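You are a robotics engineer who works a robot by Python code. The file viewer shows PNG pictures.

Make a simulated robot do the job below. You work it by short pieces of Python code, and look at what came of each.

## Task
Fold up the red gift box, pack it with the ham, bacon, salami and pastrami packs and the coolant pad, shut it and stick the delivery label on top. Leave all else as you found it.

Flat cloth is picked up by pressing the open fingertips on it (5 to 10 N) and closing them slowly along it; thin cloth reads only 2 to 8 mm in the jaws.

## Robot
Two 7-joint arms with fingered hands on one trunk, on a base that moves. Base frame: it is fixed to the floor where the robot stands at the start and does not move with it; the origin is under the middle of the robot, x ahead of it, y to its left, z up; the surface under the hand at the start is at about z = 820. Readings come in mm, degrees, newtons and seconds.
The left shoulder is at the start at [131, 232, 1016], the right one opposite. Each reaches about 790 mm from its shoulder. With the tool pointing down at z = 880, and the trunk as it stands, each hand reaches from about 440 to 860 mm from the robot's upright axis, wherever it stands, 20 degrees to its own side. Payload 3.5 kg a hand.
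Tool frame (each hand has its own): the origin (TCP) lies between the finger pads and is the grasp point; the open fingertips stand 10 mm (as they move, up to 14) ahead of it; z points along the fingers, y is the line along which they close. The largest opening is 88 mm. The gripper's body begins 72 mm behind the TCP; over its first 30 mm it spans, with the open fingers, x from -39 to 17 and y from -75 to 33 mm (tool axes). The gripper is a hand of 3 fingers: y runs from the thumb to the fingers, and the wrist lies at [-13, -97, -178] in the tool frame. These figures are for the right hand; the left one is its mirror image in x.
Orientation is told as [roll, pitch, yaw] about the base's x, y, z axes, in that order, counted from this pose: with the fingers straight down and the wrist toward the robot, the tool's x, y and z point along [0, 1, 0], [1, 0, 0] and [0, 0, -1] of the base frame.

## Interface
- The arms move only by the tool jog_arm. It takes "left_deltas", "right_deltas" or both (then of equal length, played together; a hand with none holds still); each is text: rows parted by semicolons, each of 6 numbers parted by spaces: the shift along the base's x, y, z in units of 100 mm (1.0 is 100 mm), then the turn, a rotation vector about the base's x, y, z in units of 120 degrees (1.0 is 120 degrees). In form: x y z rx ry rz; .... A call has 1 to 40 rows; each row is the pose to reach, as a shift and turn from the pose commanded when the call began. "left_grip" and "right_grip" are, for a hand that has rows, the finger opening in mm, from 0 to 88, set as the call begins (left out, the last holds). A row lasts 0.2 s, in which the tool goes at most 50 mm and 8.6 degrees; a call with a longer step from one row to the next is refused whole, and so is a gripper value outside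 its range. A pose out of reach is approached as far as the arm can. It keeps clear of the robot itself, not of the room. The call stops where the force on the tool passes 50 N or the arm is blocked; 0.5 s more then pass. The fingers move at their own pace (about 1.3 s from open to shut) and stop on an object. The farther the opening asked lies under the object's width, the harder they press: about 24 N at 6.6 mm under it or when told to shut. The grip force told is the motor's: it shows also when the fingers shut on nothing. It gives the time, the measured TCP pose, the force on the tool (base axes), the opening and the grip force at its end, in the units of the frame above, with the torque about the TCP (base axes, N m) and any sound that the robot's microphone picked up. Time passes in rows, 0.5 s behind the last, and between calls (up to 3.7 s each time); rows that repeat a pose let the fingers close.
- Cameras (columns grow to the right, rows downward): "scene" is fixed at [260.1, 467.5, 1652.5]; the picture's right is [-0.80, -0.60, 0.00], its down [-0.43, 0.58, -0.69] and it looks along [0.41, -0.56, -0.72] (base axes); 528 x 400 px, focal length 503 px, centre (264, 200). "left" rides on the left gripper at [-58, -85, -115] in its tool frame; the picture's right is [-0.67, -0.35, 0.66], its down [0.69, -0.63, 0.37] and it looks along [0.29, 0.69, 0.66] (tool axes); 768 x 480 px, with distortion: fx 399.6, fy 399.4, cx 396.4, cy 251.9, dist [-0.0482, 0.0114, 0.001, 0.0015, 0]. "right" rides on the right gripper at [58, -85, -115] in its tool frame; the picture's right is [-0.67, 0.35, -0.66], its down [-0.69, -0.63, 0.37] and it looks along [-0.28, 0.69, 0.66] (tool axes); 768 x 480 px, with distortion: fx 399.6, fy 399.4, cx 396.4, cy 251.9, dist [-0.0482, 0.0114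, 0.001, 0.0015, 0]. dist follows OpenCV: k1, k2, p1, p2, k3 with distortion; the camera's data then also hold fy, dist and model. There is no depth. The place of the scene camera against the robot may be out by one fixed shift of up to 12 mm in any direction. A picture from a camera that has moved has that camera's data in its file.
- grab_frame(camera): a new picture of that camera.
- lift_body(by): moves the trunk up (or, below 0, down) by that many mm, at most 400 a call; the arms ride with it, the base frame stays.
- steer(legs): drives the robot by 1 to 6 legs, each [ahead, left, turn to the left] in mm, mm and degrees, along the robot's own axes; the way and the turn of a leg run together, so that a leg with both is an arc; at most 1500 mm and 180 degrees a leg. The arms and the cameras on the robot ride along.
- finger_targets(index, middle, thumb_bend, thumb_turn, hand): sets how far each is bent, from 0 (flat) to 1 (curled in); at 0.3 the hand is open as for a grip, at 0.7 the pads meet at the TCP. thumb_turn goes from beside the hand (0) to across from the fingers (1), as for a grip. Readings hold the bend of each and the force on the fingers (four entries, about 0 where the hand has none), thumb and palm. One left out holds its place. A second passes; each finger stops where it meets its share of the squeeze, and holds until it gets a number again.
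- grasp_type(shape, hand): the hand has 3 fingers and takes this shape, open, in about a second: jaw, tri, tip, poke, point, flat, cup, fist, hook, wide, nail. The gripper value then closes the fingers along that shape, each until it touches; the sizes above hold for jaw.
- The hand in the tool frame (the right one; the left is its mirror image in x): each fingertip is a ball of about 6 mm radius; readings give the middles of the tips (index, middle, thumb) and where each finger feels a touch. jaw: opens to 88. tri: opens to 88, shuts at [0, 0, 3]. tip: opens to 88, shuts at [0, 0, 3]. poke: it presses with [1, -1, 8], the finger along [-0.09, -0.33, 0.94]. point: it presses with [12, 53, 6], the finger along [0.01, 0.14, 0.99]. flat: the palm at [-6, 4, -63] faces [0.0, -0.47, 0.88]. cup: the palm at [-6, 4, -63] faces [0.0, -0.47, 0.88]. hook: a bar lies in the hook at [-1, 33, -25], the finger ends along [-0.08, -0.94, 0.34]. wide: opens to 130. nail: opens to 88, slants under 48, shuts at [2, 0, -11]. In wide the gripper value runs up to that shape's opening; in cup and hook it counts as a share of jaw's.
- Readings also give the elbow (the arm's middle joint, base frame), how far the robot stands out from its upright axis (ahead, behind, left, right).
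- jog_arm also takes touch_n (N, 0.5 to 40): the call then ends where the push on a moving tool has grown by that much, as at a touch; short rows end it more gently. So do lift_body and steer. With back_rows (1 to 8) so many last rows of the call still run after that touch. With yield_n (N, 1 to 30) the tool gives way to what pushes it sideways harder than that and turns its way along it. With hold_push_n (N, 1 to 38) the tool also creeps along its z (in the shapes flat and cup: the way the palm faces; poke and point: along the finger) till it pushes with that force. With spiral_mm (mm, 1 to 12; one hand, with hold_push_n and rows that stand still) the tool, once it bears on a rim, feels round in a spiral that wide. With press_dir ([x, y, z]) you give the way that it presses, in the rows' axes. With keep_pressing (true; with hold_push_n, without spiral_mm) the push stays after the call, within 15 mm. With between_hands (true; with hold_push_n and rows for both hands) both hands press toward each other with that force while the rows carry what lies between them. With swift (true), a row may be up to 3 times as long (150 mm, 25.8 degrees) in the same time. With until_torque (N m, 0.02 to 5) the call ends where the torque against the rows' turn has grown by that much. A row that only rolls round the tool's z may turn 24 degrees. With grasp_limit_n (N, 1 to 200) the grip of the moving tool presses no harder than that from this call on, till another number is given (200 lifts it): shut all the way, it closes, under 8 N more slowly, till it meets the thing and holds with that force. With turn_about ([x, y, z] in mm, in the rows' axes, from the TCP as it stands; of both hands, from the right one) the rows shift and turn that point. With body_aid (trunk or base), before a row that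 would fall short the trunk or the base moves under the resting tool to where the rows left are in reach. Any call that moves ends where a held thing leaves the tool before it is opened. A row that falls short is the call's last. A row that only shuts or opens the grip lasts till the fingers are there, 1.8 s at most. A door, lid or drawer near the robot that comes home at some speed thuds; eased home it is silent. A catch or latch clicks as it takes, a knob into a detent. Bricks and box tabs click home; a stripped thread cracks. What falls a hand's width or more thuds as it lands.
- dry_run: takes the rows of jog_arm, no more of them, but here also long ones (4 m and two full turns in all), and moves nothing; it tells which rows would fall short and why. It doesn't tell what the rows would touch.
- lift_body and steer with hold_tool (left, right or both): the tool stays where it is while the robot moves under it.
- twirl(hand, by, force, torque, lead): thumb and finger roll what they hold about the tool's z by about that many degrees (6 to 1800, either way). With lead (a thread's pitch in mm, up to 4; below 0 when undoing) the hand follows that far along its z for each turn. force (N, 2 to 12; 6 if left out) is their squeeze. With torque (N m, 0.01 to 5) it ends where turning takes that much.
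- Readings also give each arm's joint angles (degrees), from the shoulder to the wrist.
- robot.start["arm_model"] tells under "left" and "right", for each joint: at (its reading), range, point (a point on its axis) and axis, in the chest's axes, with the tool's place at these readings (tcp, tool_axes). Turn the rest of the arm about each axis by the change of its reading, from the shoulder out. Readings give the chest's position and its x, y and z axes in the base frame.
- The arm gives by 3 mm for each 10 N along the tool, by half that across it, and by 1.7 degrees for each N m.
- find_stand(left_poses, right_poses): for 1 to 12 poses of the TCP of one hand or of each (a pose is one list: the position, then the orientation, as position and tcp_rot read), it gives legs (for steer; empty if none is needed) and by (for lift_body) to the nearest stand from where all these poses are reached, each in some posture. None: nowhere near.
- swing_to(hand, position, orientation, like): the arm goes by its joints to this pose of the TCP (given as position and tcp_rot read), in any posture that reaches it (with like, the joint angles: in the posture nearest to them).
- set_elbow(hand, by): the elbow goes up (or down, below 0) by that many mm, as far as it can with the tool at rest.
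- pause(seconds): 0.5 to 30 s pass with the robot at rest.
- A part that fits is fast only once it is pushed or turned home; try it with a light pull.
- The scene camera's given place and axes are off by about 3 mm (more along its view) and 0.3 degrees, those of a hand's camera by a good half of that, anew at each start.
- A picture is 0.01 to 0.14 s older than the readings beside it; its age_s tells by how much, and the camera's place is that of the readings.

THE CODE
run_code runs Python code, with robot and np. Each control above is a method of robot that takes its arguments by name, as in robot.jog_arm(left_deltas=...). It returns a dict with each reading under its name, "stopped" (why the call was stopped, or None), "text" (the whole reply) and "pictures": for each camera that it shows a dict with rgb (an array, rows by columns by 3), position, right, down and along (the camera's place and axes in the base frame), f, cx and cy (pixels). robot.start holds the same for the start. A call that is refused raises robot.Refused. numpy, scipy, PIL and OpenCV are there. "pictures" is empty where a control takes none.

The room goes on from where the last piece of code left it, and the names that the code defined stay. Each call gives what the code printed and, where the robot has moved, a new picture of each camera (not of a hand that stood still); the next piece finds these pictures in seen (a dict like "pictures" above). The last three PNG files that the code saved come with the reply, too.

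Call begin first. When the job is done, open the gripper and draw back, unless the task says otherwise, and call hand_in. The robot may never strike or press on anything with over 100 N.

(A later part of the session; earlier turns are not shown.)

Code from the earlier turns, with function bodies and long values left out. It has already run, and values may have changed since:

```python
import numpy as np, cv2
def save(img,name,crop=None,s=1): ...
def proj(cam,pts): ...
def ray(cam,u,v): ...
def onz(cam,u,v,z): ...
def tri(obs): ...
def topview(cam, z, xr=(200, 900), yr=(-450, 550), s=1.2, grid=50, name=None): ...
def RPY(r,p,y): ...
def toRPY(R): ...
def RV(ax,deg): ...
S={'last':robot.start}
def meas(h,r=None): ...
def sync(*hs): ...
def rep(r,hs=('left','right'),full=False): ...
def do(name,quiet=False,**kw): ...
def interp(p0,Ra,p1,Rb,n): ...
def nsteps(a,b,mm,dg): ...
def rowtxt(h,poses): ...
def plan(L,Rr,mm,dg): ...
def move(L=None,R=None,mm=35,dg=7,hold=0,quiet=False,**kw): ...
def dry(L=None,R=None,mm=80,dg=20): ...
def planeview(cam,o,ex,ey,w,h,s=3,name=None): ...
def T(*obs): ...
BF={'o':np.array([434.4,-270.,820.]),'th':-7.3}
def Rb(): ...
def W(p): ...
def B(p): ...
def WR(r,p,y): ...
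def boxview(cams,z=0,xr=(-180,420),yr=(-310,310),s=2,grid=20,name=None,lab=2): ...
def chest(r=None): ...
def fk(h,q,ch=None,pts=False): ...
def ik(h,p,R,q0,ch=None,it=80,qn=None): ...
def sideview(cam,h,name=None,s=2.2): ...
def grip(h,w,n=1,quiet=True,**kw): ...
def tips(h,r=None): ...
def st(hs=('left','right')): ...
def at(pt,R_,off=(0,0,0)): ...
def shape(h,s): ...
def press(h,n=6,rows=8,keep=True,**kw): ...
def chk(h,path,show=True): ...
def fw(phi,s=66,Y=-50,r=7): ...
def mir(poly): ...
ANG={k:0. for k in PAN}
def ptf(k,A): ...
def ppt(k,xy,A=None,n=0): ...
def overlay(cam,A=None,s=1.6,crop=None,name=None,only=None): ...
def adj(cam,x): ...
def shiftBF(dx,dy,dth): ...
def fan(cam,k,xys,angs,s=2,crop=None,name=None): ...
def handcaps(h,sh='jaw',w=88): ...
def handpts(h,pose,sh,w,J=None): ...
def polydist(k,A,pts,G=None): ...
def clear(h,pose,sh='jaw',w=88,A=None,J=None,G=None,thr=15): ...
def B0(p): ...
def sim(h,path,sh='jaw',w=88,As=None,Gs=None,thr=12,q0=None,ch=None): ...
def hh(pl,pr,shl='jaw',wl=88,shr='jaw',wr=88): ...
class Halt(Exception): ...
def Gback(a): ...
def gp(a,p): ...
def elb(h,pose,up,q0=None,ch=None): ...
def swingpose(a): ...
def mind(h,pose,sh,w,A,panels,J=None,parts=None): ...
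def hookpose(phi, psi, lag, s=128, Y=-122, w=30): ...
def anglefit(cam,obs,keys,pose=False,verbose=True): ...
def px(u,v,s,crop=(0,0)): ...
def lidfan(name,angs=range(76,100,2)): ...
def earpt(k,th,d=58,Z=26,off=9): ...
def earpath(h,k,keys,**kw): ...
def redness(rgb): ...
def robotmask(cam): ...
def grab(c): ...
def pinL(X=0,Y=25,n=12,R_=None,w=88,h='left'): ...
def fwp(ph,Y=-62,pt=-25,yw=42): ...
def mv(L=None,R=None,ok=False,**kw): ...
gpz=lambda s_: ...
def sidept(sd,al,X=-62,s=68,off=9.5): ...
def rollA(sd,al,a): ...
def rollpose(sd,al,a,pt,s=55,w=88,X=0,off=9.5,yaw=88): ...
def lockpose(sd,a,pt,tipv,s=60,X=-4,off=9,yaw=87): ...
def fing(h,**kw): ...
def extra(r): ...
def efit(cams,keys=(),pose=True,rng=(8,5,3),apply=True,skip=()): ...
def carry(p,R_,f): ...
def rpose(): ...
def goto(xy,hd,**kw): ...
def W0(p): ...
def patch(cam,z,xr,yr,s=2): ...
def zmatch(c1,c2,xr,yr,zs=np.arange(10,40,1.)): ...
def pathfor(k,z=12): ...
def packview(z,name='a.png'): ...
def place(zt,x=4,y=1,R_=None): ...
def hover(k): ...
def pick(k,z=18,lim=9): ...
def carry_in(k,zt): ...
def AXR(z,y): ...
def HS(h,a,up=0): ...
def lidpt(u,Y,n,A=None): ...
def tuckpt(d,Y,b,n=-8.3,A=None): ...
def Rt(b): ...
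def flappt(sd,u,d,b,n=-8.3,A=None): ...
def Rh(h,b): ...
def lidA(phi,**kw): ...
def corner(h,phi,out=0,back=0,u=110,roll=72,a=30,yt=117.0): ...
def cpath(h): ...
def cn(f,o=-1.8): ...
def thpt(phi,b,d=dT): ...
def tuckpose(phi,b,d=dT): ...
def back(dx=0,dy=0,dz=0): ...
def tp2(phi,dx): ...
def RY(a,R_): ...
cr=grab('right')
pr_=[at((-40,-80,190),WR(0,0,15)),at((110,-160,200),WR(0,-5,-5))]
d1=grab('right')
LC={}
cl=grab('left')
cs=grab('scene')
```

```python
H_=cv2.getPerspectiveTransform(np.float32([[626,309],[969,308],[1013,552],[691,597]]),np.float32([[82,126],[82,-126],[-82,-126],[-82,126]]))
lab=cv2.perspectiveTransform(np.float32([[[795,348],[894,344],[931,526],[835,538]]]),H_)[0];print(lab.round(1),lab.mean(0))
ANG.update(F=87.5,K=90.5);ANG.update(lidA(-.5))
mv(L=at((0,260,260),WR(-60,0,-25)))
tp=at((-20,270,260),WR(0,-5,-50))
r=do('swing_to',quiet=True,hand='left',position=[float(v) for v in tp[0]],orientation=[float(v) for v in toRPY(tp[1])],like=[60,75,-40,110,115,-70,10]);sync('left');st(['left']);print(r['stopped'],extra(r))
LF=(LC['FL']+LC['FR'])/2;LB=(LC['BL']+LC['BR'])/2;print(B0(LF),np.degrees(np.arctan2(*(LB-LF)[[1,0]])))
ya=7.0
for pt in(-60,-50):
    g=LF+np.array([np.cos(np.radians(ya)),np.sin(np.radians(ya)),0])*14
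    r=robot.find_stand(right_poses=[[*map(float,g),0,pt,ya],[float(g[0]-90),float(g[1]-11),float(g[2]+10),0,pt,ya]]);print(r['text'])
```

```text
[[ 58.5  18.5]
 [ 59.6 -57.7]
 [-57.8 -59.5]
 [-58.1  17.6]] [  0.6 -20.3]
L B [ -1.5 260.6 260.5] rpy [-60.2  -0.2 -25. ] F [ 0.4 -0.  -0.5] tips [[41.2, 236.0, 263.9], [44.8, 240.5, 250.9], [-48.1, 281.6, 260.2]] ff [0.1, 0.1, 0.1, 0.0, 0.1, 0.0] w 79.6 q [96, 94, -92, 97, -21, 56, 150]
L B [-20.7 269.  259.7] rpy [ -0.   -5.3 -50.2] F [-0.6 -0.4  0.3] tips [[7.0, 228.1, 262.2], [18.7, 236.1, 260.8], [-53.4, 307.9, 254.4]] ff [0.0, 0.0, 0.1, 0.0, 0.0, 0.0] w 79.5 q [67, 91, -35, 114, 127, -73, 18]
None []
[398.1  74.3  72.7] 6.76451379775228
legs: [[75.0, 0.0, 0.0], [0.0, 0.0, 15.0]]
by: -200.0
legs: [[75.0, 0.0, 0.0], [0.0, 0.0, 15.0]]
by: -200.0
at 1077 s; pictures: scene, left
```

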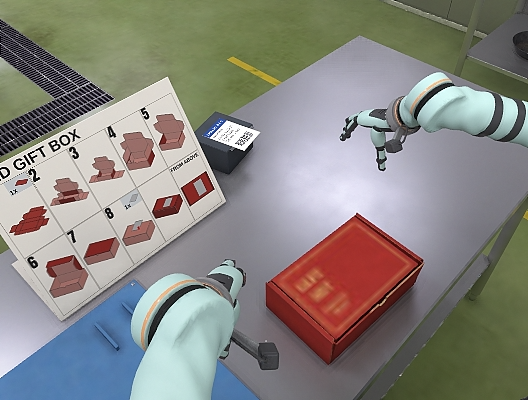

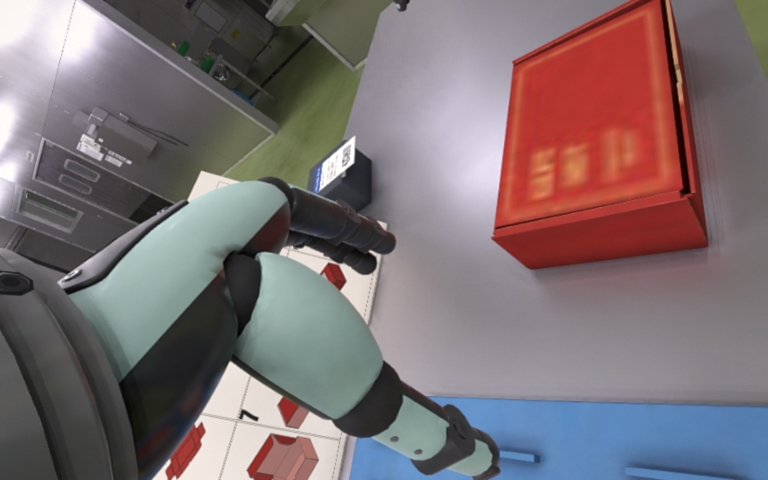

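```python
mv(L=at((-40,290,330),WR(0,-5,-45)),R=at((50,-190,290),WR(0,-30,10)))
goto(W0([-462,140,0]),-3)
r=do('lift_body',quiet=True,by=-130);sync('left','right');st();print(r['stopped'],r['chest position'],r['stands out'])
ax=np.array([np.cos(np.radians(ya)),np.sin(np.radians(ya)),0]);ay=np.array([-ax[1],ax[0],0])
RG=RPY(0,-60,ya)
def lp(dx,dy=0,dz=0,R_=None): return (LF+ax*dx+ay*dy+[0,0,dz],RG if R_ is None else R_)
pth=[lp(-150,0,50),lp(-60,0,15),lp(-30,0,0),lp(12,0,0)]
sim('right',pth,w=30,thr=40);dry(R=pth)
```

```text
L B [-39.6 291.2 331.6] rpy [ -0.1  -4.4 -45. ] F [ 0.6  0.2 -0.8] tips [[-8.3, 253.0, 333.4], [2.7, 262.0, 331.9], [-75.7, 327.1, 327.1]] ff [0.0, 0.0, 0.1, 0.1, 0.0, 0.0] w 79.5 q [76, 96, -33, 111, 136, -84, 26]
R B [  48.7 -191.1  291.2] rpy [  0.5 -30.    9.5] F [-0.4  0.2 -0.2] tips [[91.0, -179.2, 313.9], [94.4, -192.2, 313.8], [7.0, -198.1, 265.6]] ff [0.0, 0.0, 0.0, 0.0, 0.0, 0.1] w 83.0 q [68, 72, -34, 118, 68, -74, 72]
leg [  54.4 -169.4   12.3]
None [ -5.1 -69.9  -2.5]
L B [-42.7 224.8 331.4] rpy [ -0.1  -4.4 -32.2] F [-0.3  0.3  0.7] tips [[-3.8, 194.4, 333.2], [4.9, 205.6, 331.7], [-85.9, 251.7, 326.9]] ff [0.0, 0.1, 0.1, 0.0, 0.0, 0.1] w 79.5 q [76, 96, -33, 111, 136, -84, 26]
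R B [ 149.2 -225.4  290.7] rpy [  0.2 -30.1  22.2] F [-0.4  0.2  0.1] tips [[187.8, -204.5, 313.5], [194.0, -216.5, 313.4], [110.1, -241.3, 265.1]] ff [0.1, 0.0, 0.1, 0.1, 0.0, 0.0] w 83.0 q [68, 72, -34, 118, 68, -74, 72]
L B [-43.4 225.  203.8] rpy [  0.1  -4.8 -32. ] F [ 0.1  0.  -1.3] tips [[-4.4, 194.9, 205.9], [4.3, 206.1, 204.4], [-86.6, 251.8, 198.9]] ff [0.0, 0.0, 0.1, 0.1, 0.0, 0.0] w 79.5 q [70, 117, -14, 118, 150, -77, 20]
R B [ 147.1 -226.5  163.6] rpy [  0.  -29.8  22.3] F [-0.6  0.3 -1. ] tips [[185.9, -205.5, 186.1], [192.0, -217.5, 186.1], [107.9, -242.5, 138.2]] ff [0.0, 0.1, 0.0, 0.0, 0.0, 0.0] w 83.0 q [78, 83, -25, 130, 78, -82, 80]
None [80.8, -75.0, 974.8] [639.0, 261.0, 585.0, 562.0]
[ 257. -171.  123.] [ 64  55 -30 114   8 -59  84]  forearm-table:-19 cam-SR:19 cam-TR:20 cam-K:22 cam-KR:23 cam-IR:27 cam-DR:29 cam-lid:29
[ 343. -143.   88.] [ 72  45 -35  89  -6 -42  83]  forearm-table:-24 wristbody-table:31
[ 371. -134.   73.] [ 74  41 -36  79 -12 -36  84]  forearm-table:-25 wristbody-table:16 cam-table:32 wrist-table:34
[ 411. -121.   73.] [ 81  35 -36  63 -19 -27  86]  forearm-table:-10 wristbody-table:16 cam-table:32 wrist-table:34
every row is in reach
right fingertips at the last pose, as now bent (base frame): [[878.0, -237.0, 931.0], [881.0, -250.0, 932.0], [829.0, -248.0, 846.0]]
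at 1086 s; pictures: scene, right, left
```

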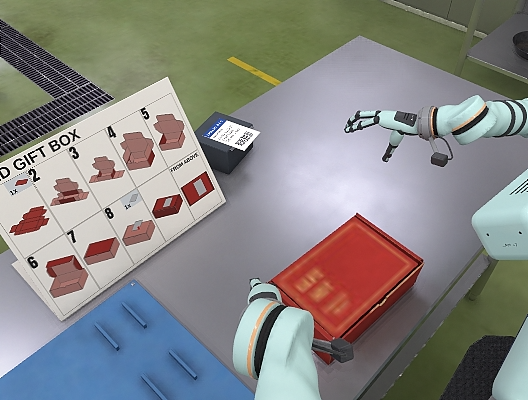

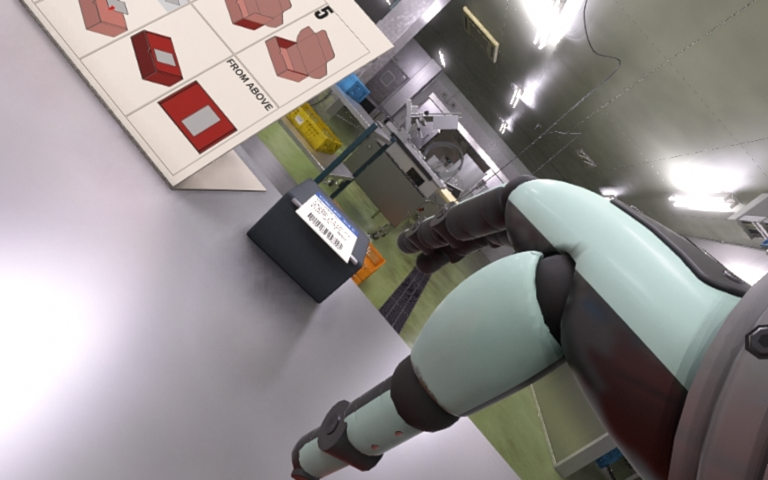

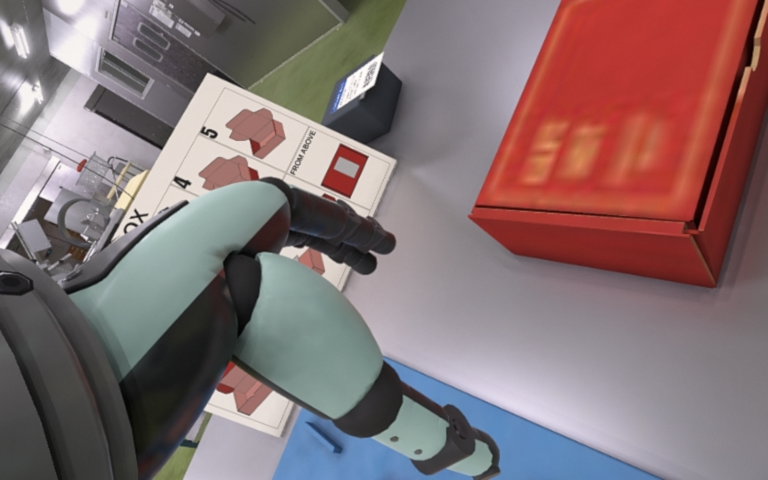

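```python
r=do('lift_body',quiet=True,by=60);sync('left','right');st();print(r['chest position'],r['right_elbow'])
pth=[lp(-150,0,80),lp(-60,0,20),lp(-30,0,0),lp(12,0,0)]
sim('right',pth,w=30,thr=60);dry(R=pth)
```

```text
L B [-43.1 225.1 259.4] rpy [ -0.3  -4.2 -32.3] F [-0.4 -0.3  0. ] tips [[-4.2, 194.7, 261.0], [4.5, 205.9, 259.5], [-86.2, 252.1, 255.1]] ff [0.0, 0.1, 0.0, 0.0, 0.1, 0.1] w 79.5 q [68, 100, -15, 115, 140, -88, 30]
R B [ 150.1 -226.1  219.6] rpy [  0.3 -30.1  22.3] F [ 0.7 -0.4 -0.3] tips [[188.7, -205.2, 242.4], [194.9, -217.1, 242.3], [111.0, -242.1, 194.0]] ff [0.1, 0.0, 0.1, 0.0, 0.0, 0.1] w 83.0 q [72, 78, -30, 125, 71, -77, 77]
[51.6, -72.9, 1045.4] [254.8, -571.4, 1049.2]
[ 257. -171.  153.] [ 57  48 -32 105  -3 -49  83]  forearm-table:29 cam-SR:41 cam-TR:41 cam-K:43 cam-KR:45 cam-IR:46 cam-lid:47 cam-DR:48
[ 343. -143.   93.] [ 63  34 -33  75 -26 -29  89]  forearm-table:15 wristbody-table:36 cam-table:52 wrist-table:54 wristbody-SR:56 wristbody-K:59 wristbody-KR:59 wristbody-TR:59
[ 371. -134.   73.] [ 66  27 -29  61 -42 -20  94]  forearm-table:14 wristbody-table:16 cam-table:32 wrist-table:34 flange-table:44 thumb-table:45
[ 411. -121.   73.] [ 75  18 -18  38 -95 -10 132]  wristbody-table:16 forearm-table:28 cam-table:32 wrist-table:34 flange-table:44 thumb-table:45
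every row is in reach
right fingertips at the last pose, as now bent (base frame): [[875.0, -237.0, 935.0], [878.0, -250.0, 936.0], [826.0, -248.0, 850.0]]
at 1089 s; pictures: scene, right, left
```

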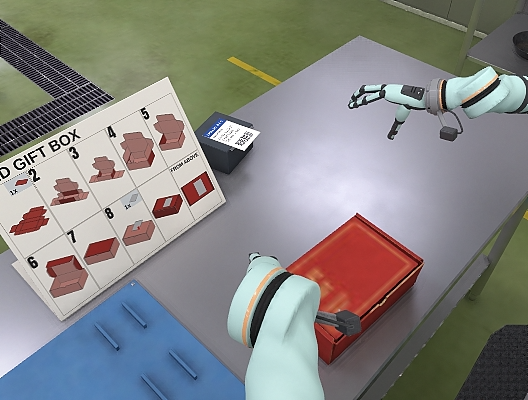

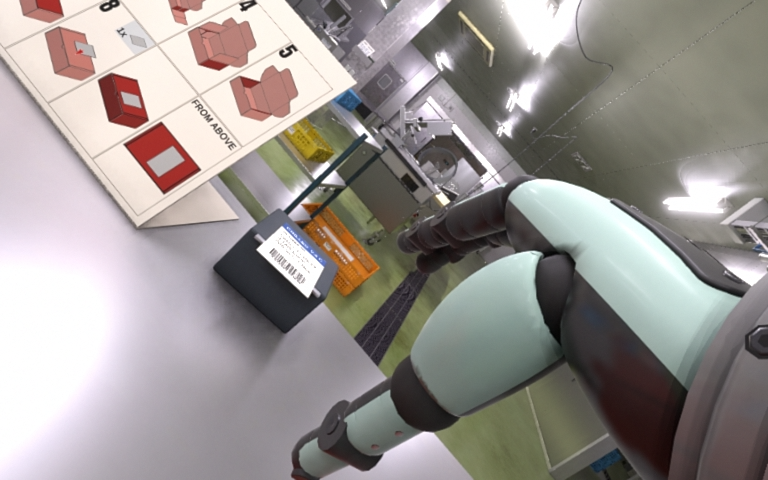

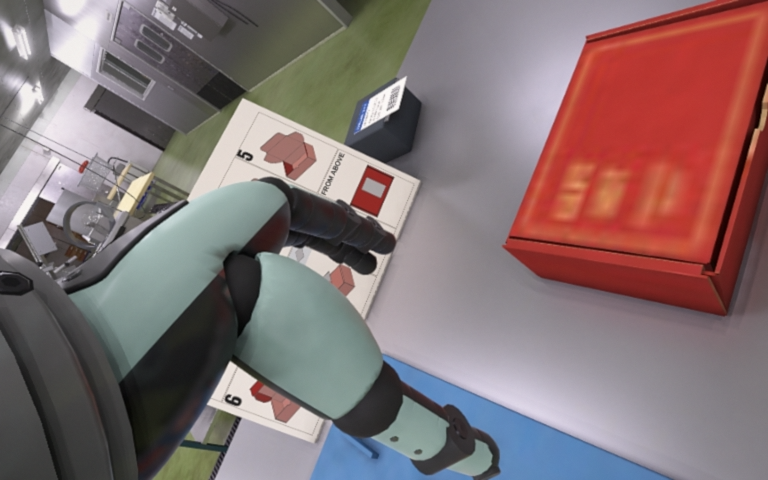

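```python
mv(R=pth[0],right_grip=34,L=at((130,150,200),WR(0,-20,-25)))
r=do('set_elbow',quiet=True,hand='right',by=70);sync('right');st(['right']);print(r['right_elbow'])
sim('right',pth[1:],w=34,thr=40);dry(R=pth[1:])
```

```text
L B [129.1 150.6 200. ] rpy [ -0.  -20.3 -24.9] F [-0.1 -0.3  0.1] tips [[169.5, 126.5, 215.2], [177.0, 138.5, 214.1], [85.8, 170.5, 181.7]] ff [0.0, 0.0, 0.0, 0.1, 0.0, 0.0] w 79.5 q [76, 67, -29, 105, 93, -73, 40]
R B [ 255.4 -169.2  153.5] rpy [ -0.7 -59.7  18.9] F [-0.2 -1.1 -0.1] tips [[267.0, -160.1, 171.7], [271.2, -173.4, 171.2], [245.9, -171.9, 131.6]] ff [0.0, 0.0, 0.0, 0.1, 0.0, 0.0] w 34.2 q [57, 48, -32, 107, -2, -52, 83]
R B [ 256.4 -170.   154.4] rpy [ -0.5 -59.8  18.5] F [-0.9  0.6 -1.2] tips [[268.0, -161.0, 172.6], [272.1, -174.4, 172.1], [246.6, -173.6, 132.9]] ff [0.1, 0.0, 0.1, 0.1, 0.0, 0.0] w 34.6 q [69, 60, -52, 108, -4, -58, 107]
[298.7, -521.8, 971.4]
[ 343. -143.   93.] [ 72  44 -55  76 -26 -40 115]  wristbody-table:36
[ 371. -134.   73.] [ 74  37 -54  62 -38 -33 122]  wristbody-table:16 forearm-table:28 cam-table:32 wrist-table:34
[ 411. -121.   73.] [ 81  28 -54  40 -60 -24 139]  wristbody-table:16 forearm-table:28 cam-table:32 wrist-table:34
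every row is in reach
right fingertips at the last pose, as now bent (base frame): [[864.0, -240.0, 911.0], [866.0, -253.0, 911.0], [840.0, -247.0, 870.0]]
at 1094 s; pictures: scene, right, left
```

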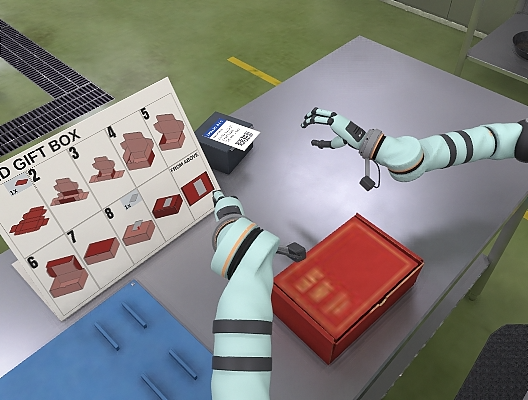

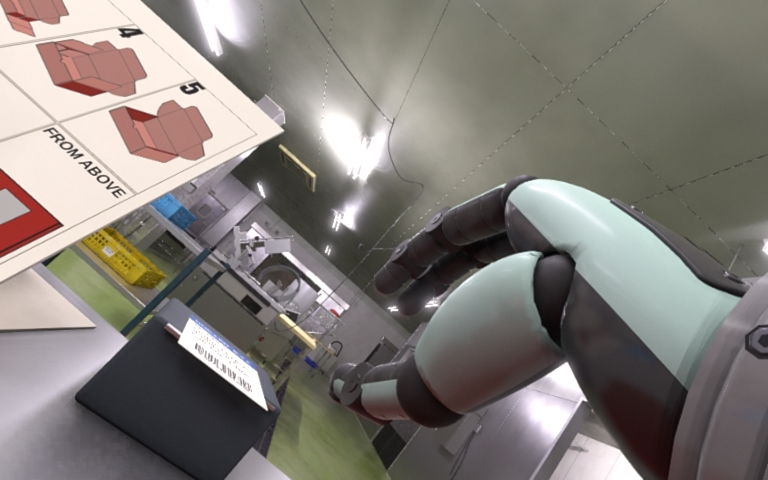

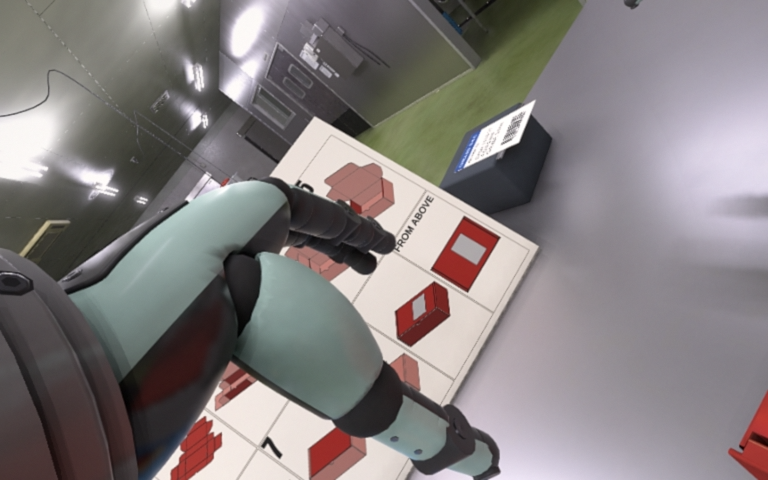

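```python
e1=grab('right')
mv(R=[lp(-70,0,22),lp(-35,0,3)],mm=15,touch_n=4)
e2=grab('right');e3=grab('left');print(S['last']['right_elbow'])
save(e1['rgb'],'a.png',crop=(130,280,330,440),s=5)
save(e2['rgb'],'b.png',crop=(150,150,450,450),s=3)
```

```text
R B [ 365.6 -134.    73.5] rpy [ -0.1 -60.1  18.3] F [-0.9  0.1  0. ] tips [[377.1, -125.1, 91.8], [381.2, -138.4, 91.2], [355.9, -137.5, 52.0]] ff [0.0, 0.1, 0.0, 0.0, 0.0, 0.0] w 34.6 q [73, 39, -54, 67, -36, -36, 120]
[351.3, -430.9, 932.9]
at 1103 s; pictures: scene, right, a.png, b.png
```

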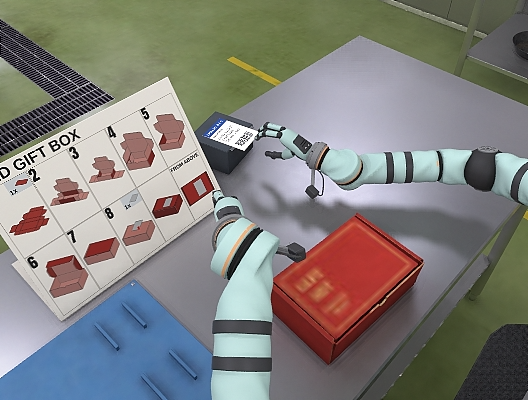

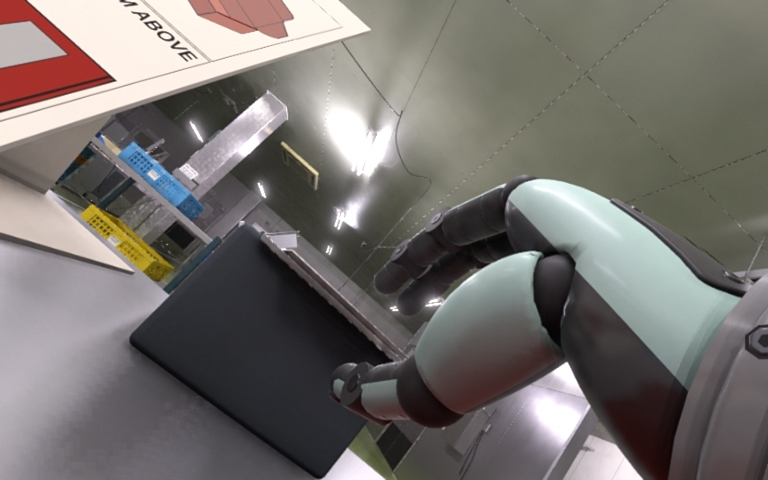

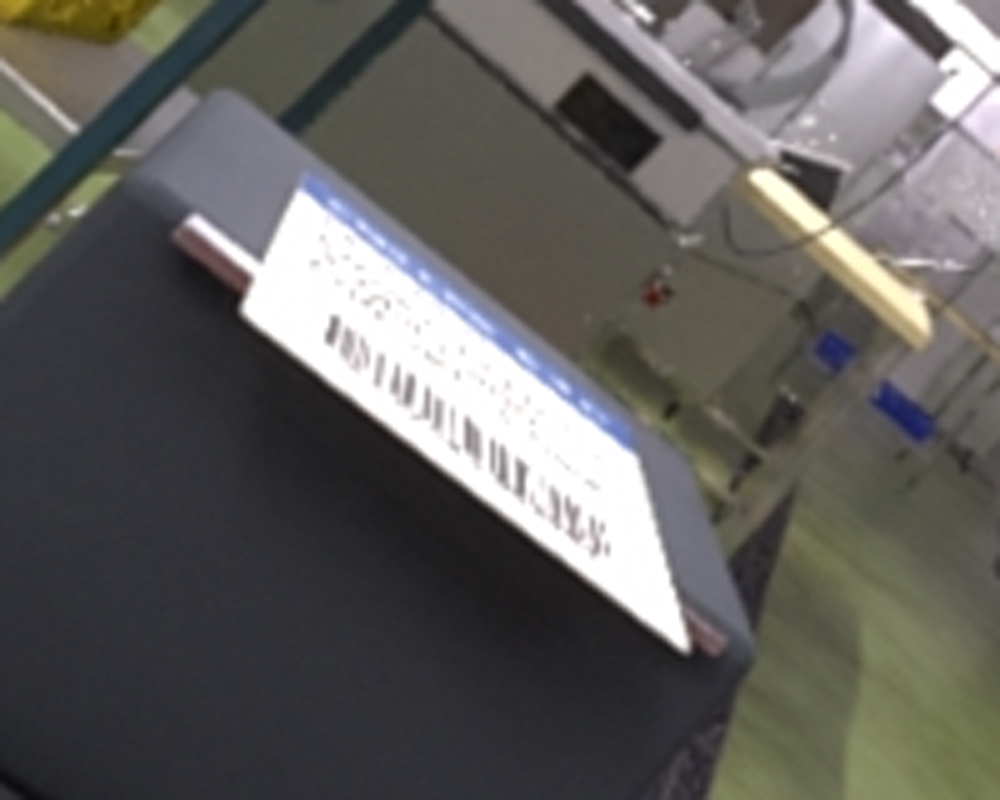

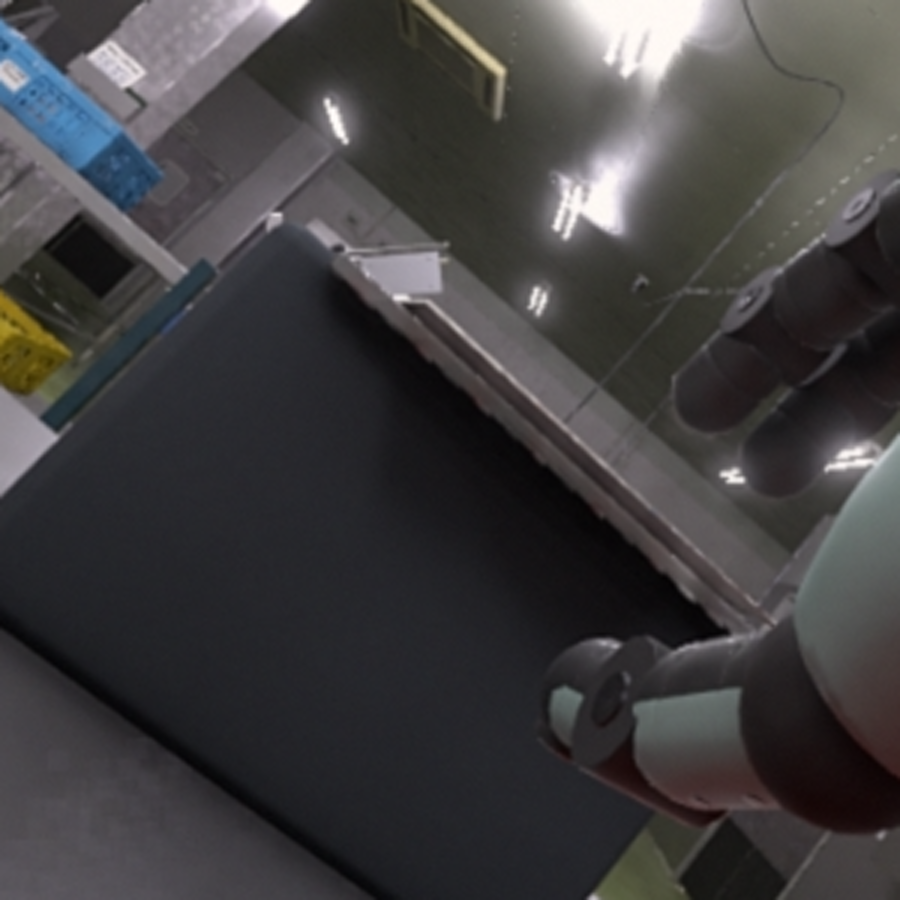

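```python
def Lc(p): d=np.array(p)-LF;return np.array([d@ax,d@ay,d[2]]).round(1)
p_,e=tri([(e1,177.5,342.5),(e2,292.2,250.2)]);print('FL',Lc(p_),e)
print('FL e1+d1',Lc(tri([(e1,177.5,342.5),(d1,315,112)])[0]),'FR',Lc(tri([(e1,267.5,410.5),(d1,373,151)])[0]))
print('FR on z',Lc(onz(e1,267.5,410.5,p_[2])))
print('bar',Lc(tri([(e1,164,327),(e2,261,237)])[0]))
print('foot',Lc(onz(e2,130,341,820)),Lc(onz(e2,319,478,820)))
print(Lc(meas('right')[0]))
save(e3['rgb'],'a.png',crop=(420,20,700,230),s=3.5)
```

```text
FL [-11.7  41.7   2.5] [np.float64(0.5729017696137418), np.float64(0.5729017696137589)]
FL e1+d1 [-6.5 41.2  1.8] FR [ -2.1 -35.8   1.2]
FR on z [ -8.9 -33.    2.5]
bar [11.6 53.7 -0.2]
foot [ 31.4  61.6 -72.7] [ 31.9 -56.7 -72.7]
[-35.7   1.6   0.8]
at 1103 s; pictures: a.png
```

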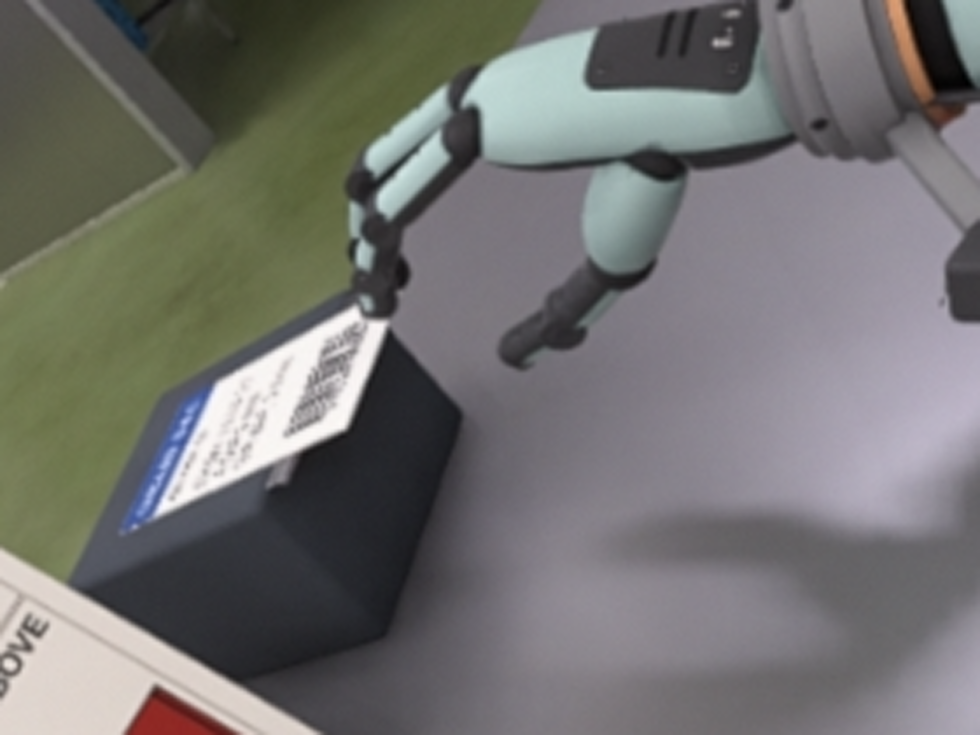

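```python
p_,R_=meas('right');tp_=[p_+R_@np.array(t) for t in S['last']['right_fingertips']]
uv=proj(e3,np.array(tp_));print(uv,[Lc(t) for t in tp_])
off=uv[2]-np.array([567.2,118.6]);print(off)
print('FL',Lc(tri([(e3,518.4+off[0],142.4+off[1]),(e2,292.2,250.2)])[0]),Lc(tri([(e3,518.4,142.4),(e2,292.2,250.2)])[0]))
print('bar',Lc(tri([(e3,497.5+off[0],159+off[1]),(e2,261,237)])[0]))
```

```text
[[529.3 105.3]
 [533.1  97.6]
 [568.8 117.7]] [array([-22. ,   6.5,  19.1]), array([-22.2,  -7.5,  18.5]), array([-46. ,   1.3, -20.7])]
[ 1.6 -0.9]
FL [-7.7 41.2  2.2] [-5.2 41.2  2.2]
bar [21.6 53.1  0.1]
at 1103 s; pictures: none, as the robot has not moved
```

```python
sync('right')
r=mv(R=[lp(-15,4,3.5),lp(6,4,3.5)],mm=4,touch_n=3)
print(Lc(meas('right')[0]))
e3=grab('left');save(e3['rgb'],'a.png',crop=(420,20,700,230),s=3.5)
r=grip('right',0,n=3,grasp_limit_n=10);st(['right']);print(r.get('right_touch'),r['right_grip_force'],extra(r))
e3=grab('left');save(e3['rgb'],'b.png',crop=(420,20,700,230),s=3.5)
```

```text
R B [ 404.7 -121.    77.5] rpy [  0.7 -59.9  17.7] F [ 0.7 -0.3  0.7] tips [[416.3, -112.1, 95.8], [420.5, -125.5, 95.1], [394.9, -124.4, 56.0]] ff [0.0, 0.1, 0.0, 0.0, 0.0, 0.0] w 34.6 q [79, 31, -53, 47, -50, -26, 130]
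[5.5 1.8 4.8]
R B [ 404.5 -121.1   77.8] rpy [  0.5 -60.2  17.9] F [ 1.1 -0.3  0.8] tips [[407.3, -114.1, 80.7], [412.6, -128.8, 80.8], [403.8, -122.1, 71.4]] ff [5.9, 4.8, 0.1, 0.1, 10.0, 0.0] w 2.4 q [79, 31, -53, 47, -51, -26, 130]
[[6.4, 1.5, 4.9], [-12.2, 4.7, 7.4], [0.1, -5.6, -9.0]] 9.6 []
at 1111 s; pictures: scene, right, a.png, b.png
```

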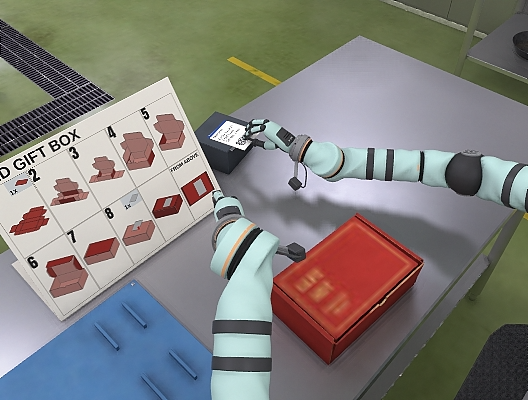

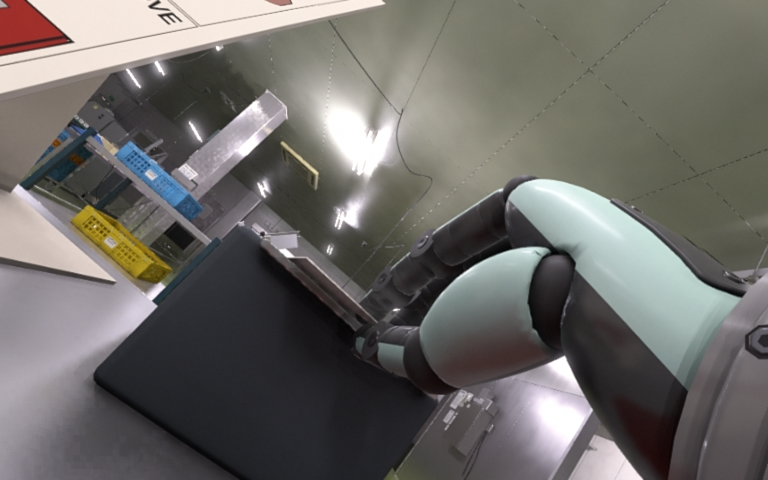

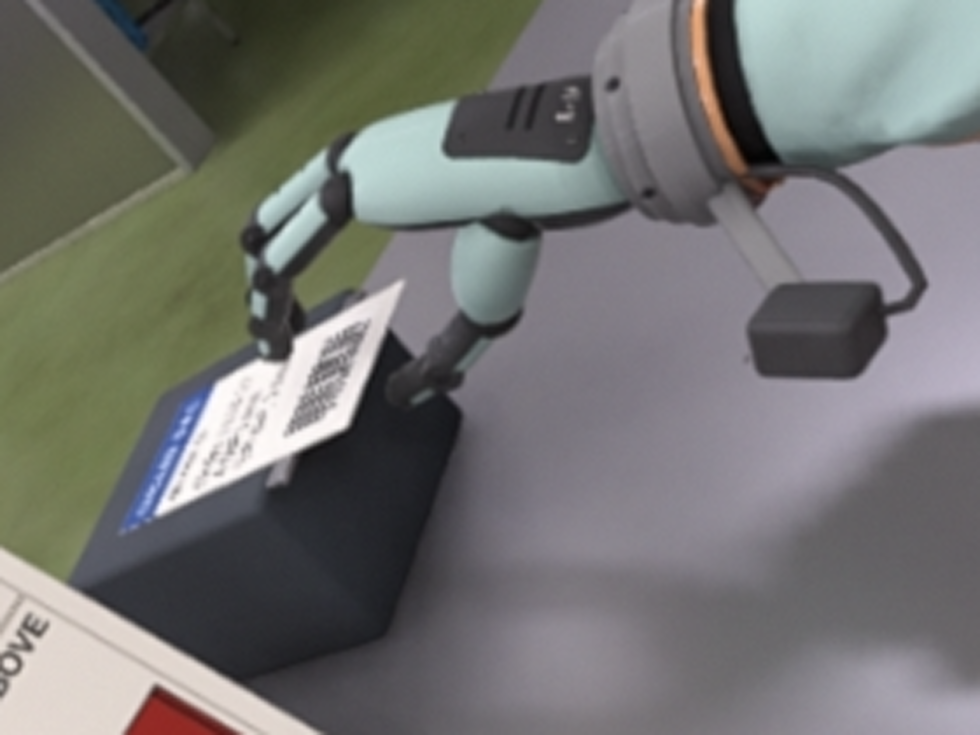

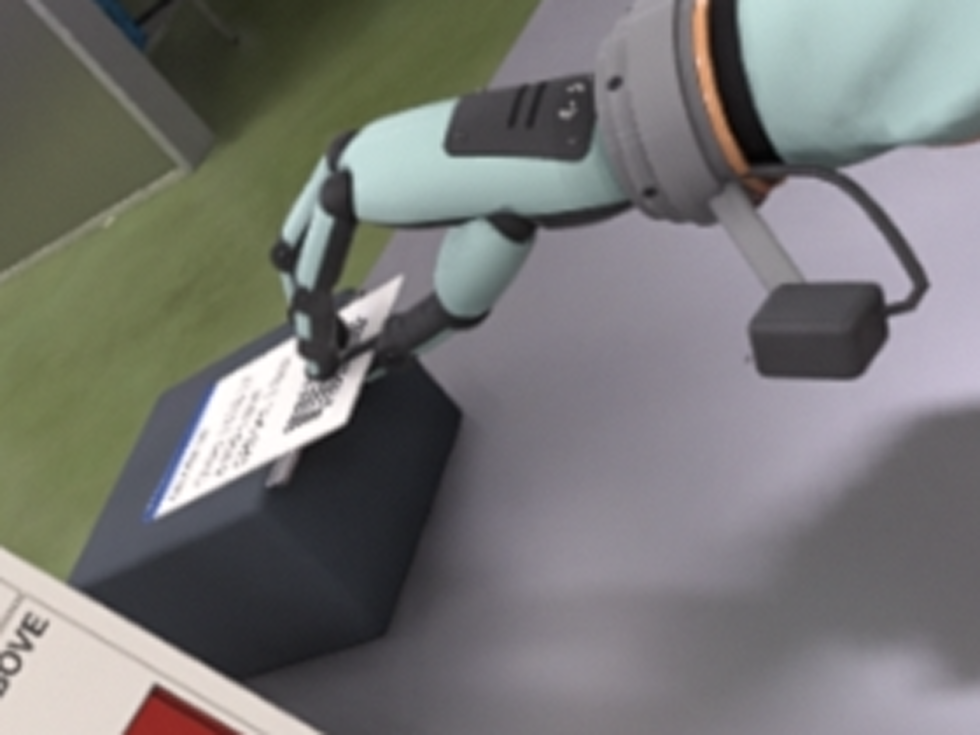

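```python
sync('right')
r=mv(R=lp(-4,2,14),mm=2,touch_n=6);print(r.get('right_touch'))
e3=grab('left');save(e3['rgb'],'a.png',crop=(420,20,700,230),s=3.5)
if not r['stopped']:
    r=mv(R=lp(-20,2,35),mm=3,touch_n=6);print(r.get('right_touch'))
    e3=grab('left');save(e3['rgb'],'b.png',crop=(420,20,700,230),s=3.5)
```

```text
R B [ 397.4 -122.9   85. ] rpy [  0.1 -59.6  18.1] F [ 1.3 -1.4  1.4] tips [[399.0, -116.4, 87.1], [404.4, -129.4, 88.0], [396.6, -123.9, 78.7]] ff [5.1, 3.6, 0.0, 0.1, 7.6, 0.1] w 1.9 q [79, 35, -56, 54, -40, -29, 124]
[[5.8, 0.1, 4.1], [-10.1, 1.6, 8.2], [1.5, -5.8, -8.0]]
R B [ 380.8 -128.3  108. ] rpy [  0.  -59.6  18.2] F [ 1.   0.5 -0.7] tips [[381.9, -121.9, 110.0], [387.2, -135.5, 110.1], [380.1, -127.9, 102.2]] ff [4.2, 2.2, 0.1, 0.0, 6.3, 0.0] w 0.6 q [79, 40, -56, 64, -28, -34, 116]
[[6.8, 0.2, 2.6], [-9.0, -0.6, 2.7], [1.0, -0.8, 0.5]]
at 1119 s; pictures: scene, right, a.png, b.png
```

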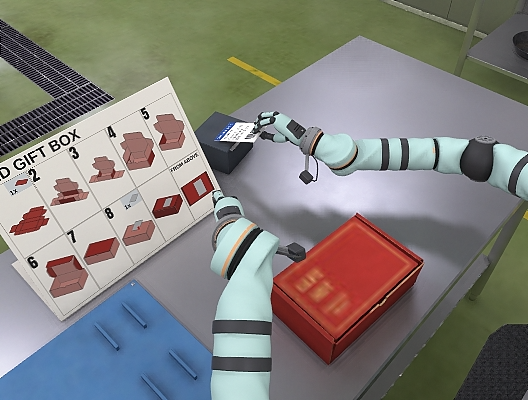

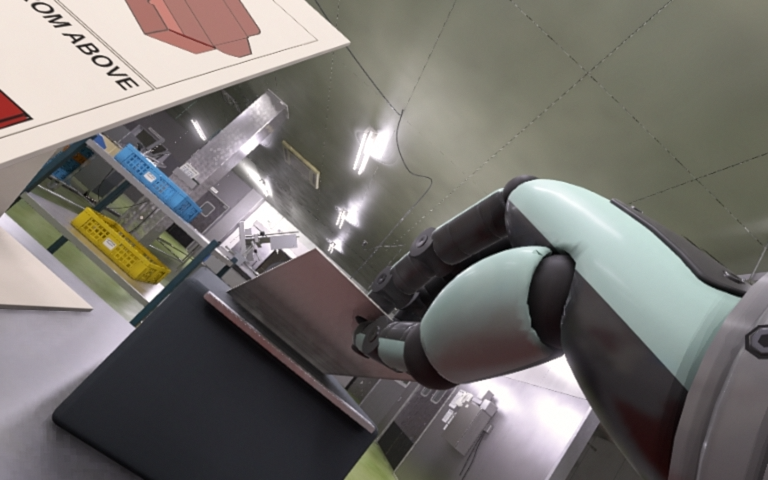

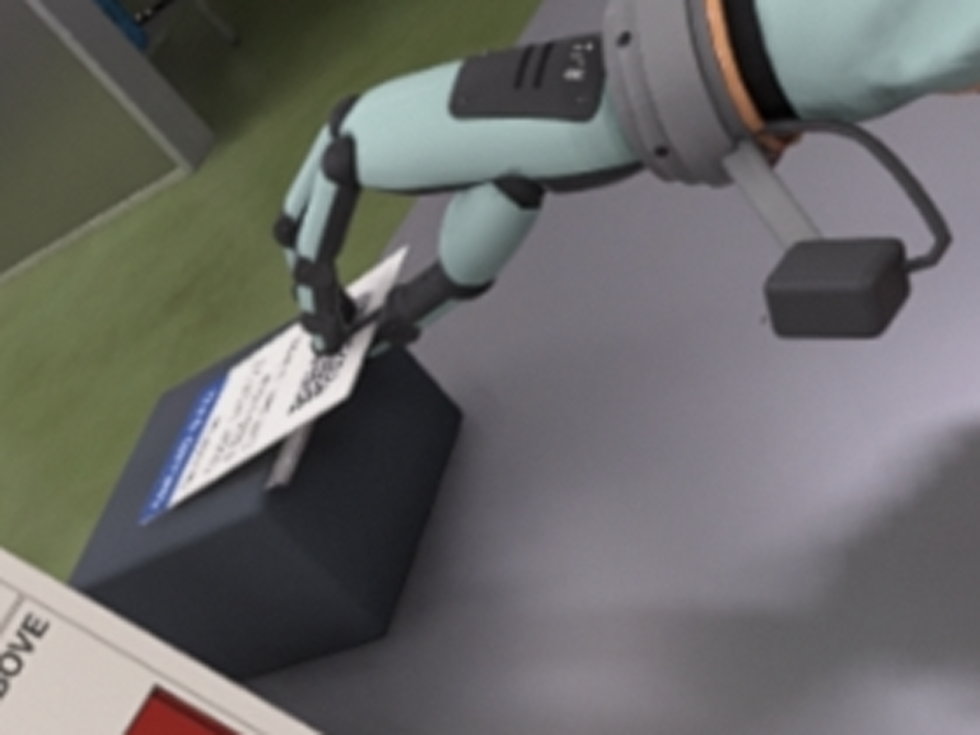

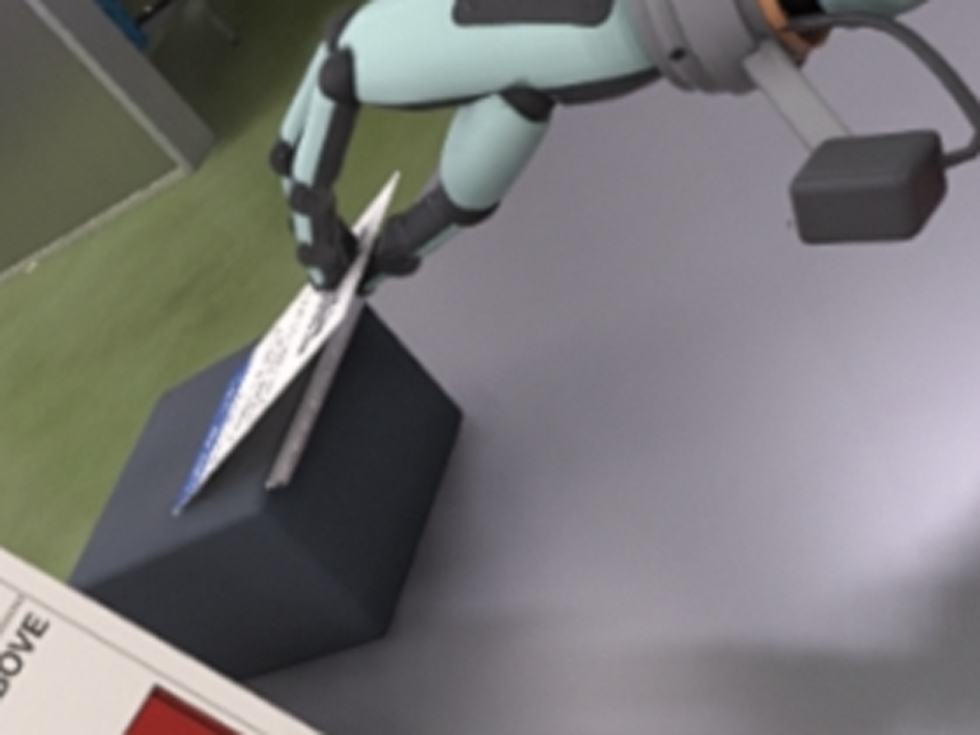

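```python
r=grip('right',0,n=2,grasp_limit_n=15);print(r['right_grip_force'],r.get('right_touch'))
r=mv(R=[lp(-30,2,60),lp(-45,2,95)],mm=6,touch_n=6);print(r.get('right_touch'))
e3=grab('left');save(e3['rgb'],'a.png',crop=(420,0,700,210),s=3.5)
e4=grab('right');cs=grab('scene');save(cs['rgb'],'b.png',crop=(190,60,340,180),s=6)
```

```text
15.3 [[3.1, 0.4, 3.1], [-9.0, 0.3, 3.2], [0.1, -1.2, 0.6]]
R B [ 357.2 -137.   167.6] rpy [  0.1 -59.6  18.2] F [-0.1 -0.4  0.1] tips [[358.7, -129.3, 168.2], [364.8, -143.5, 169.9], [356.9, -136.0, 162.7]] ff [8.3, 4.3, 0.0, 0.1, 12.6, 0.0] w 0.0 q [83, 48, -59, 77, -10, -40, 107]
[[7.1, 0.5, 1.7], [-7.8, 0.3, 2.0], [0.6, -1.3, 2.1]]
at 1125 s; pictures: scene, right, a.png, b.png
```

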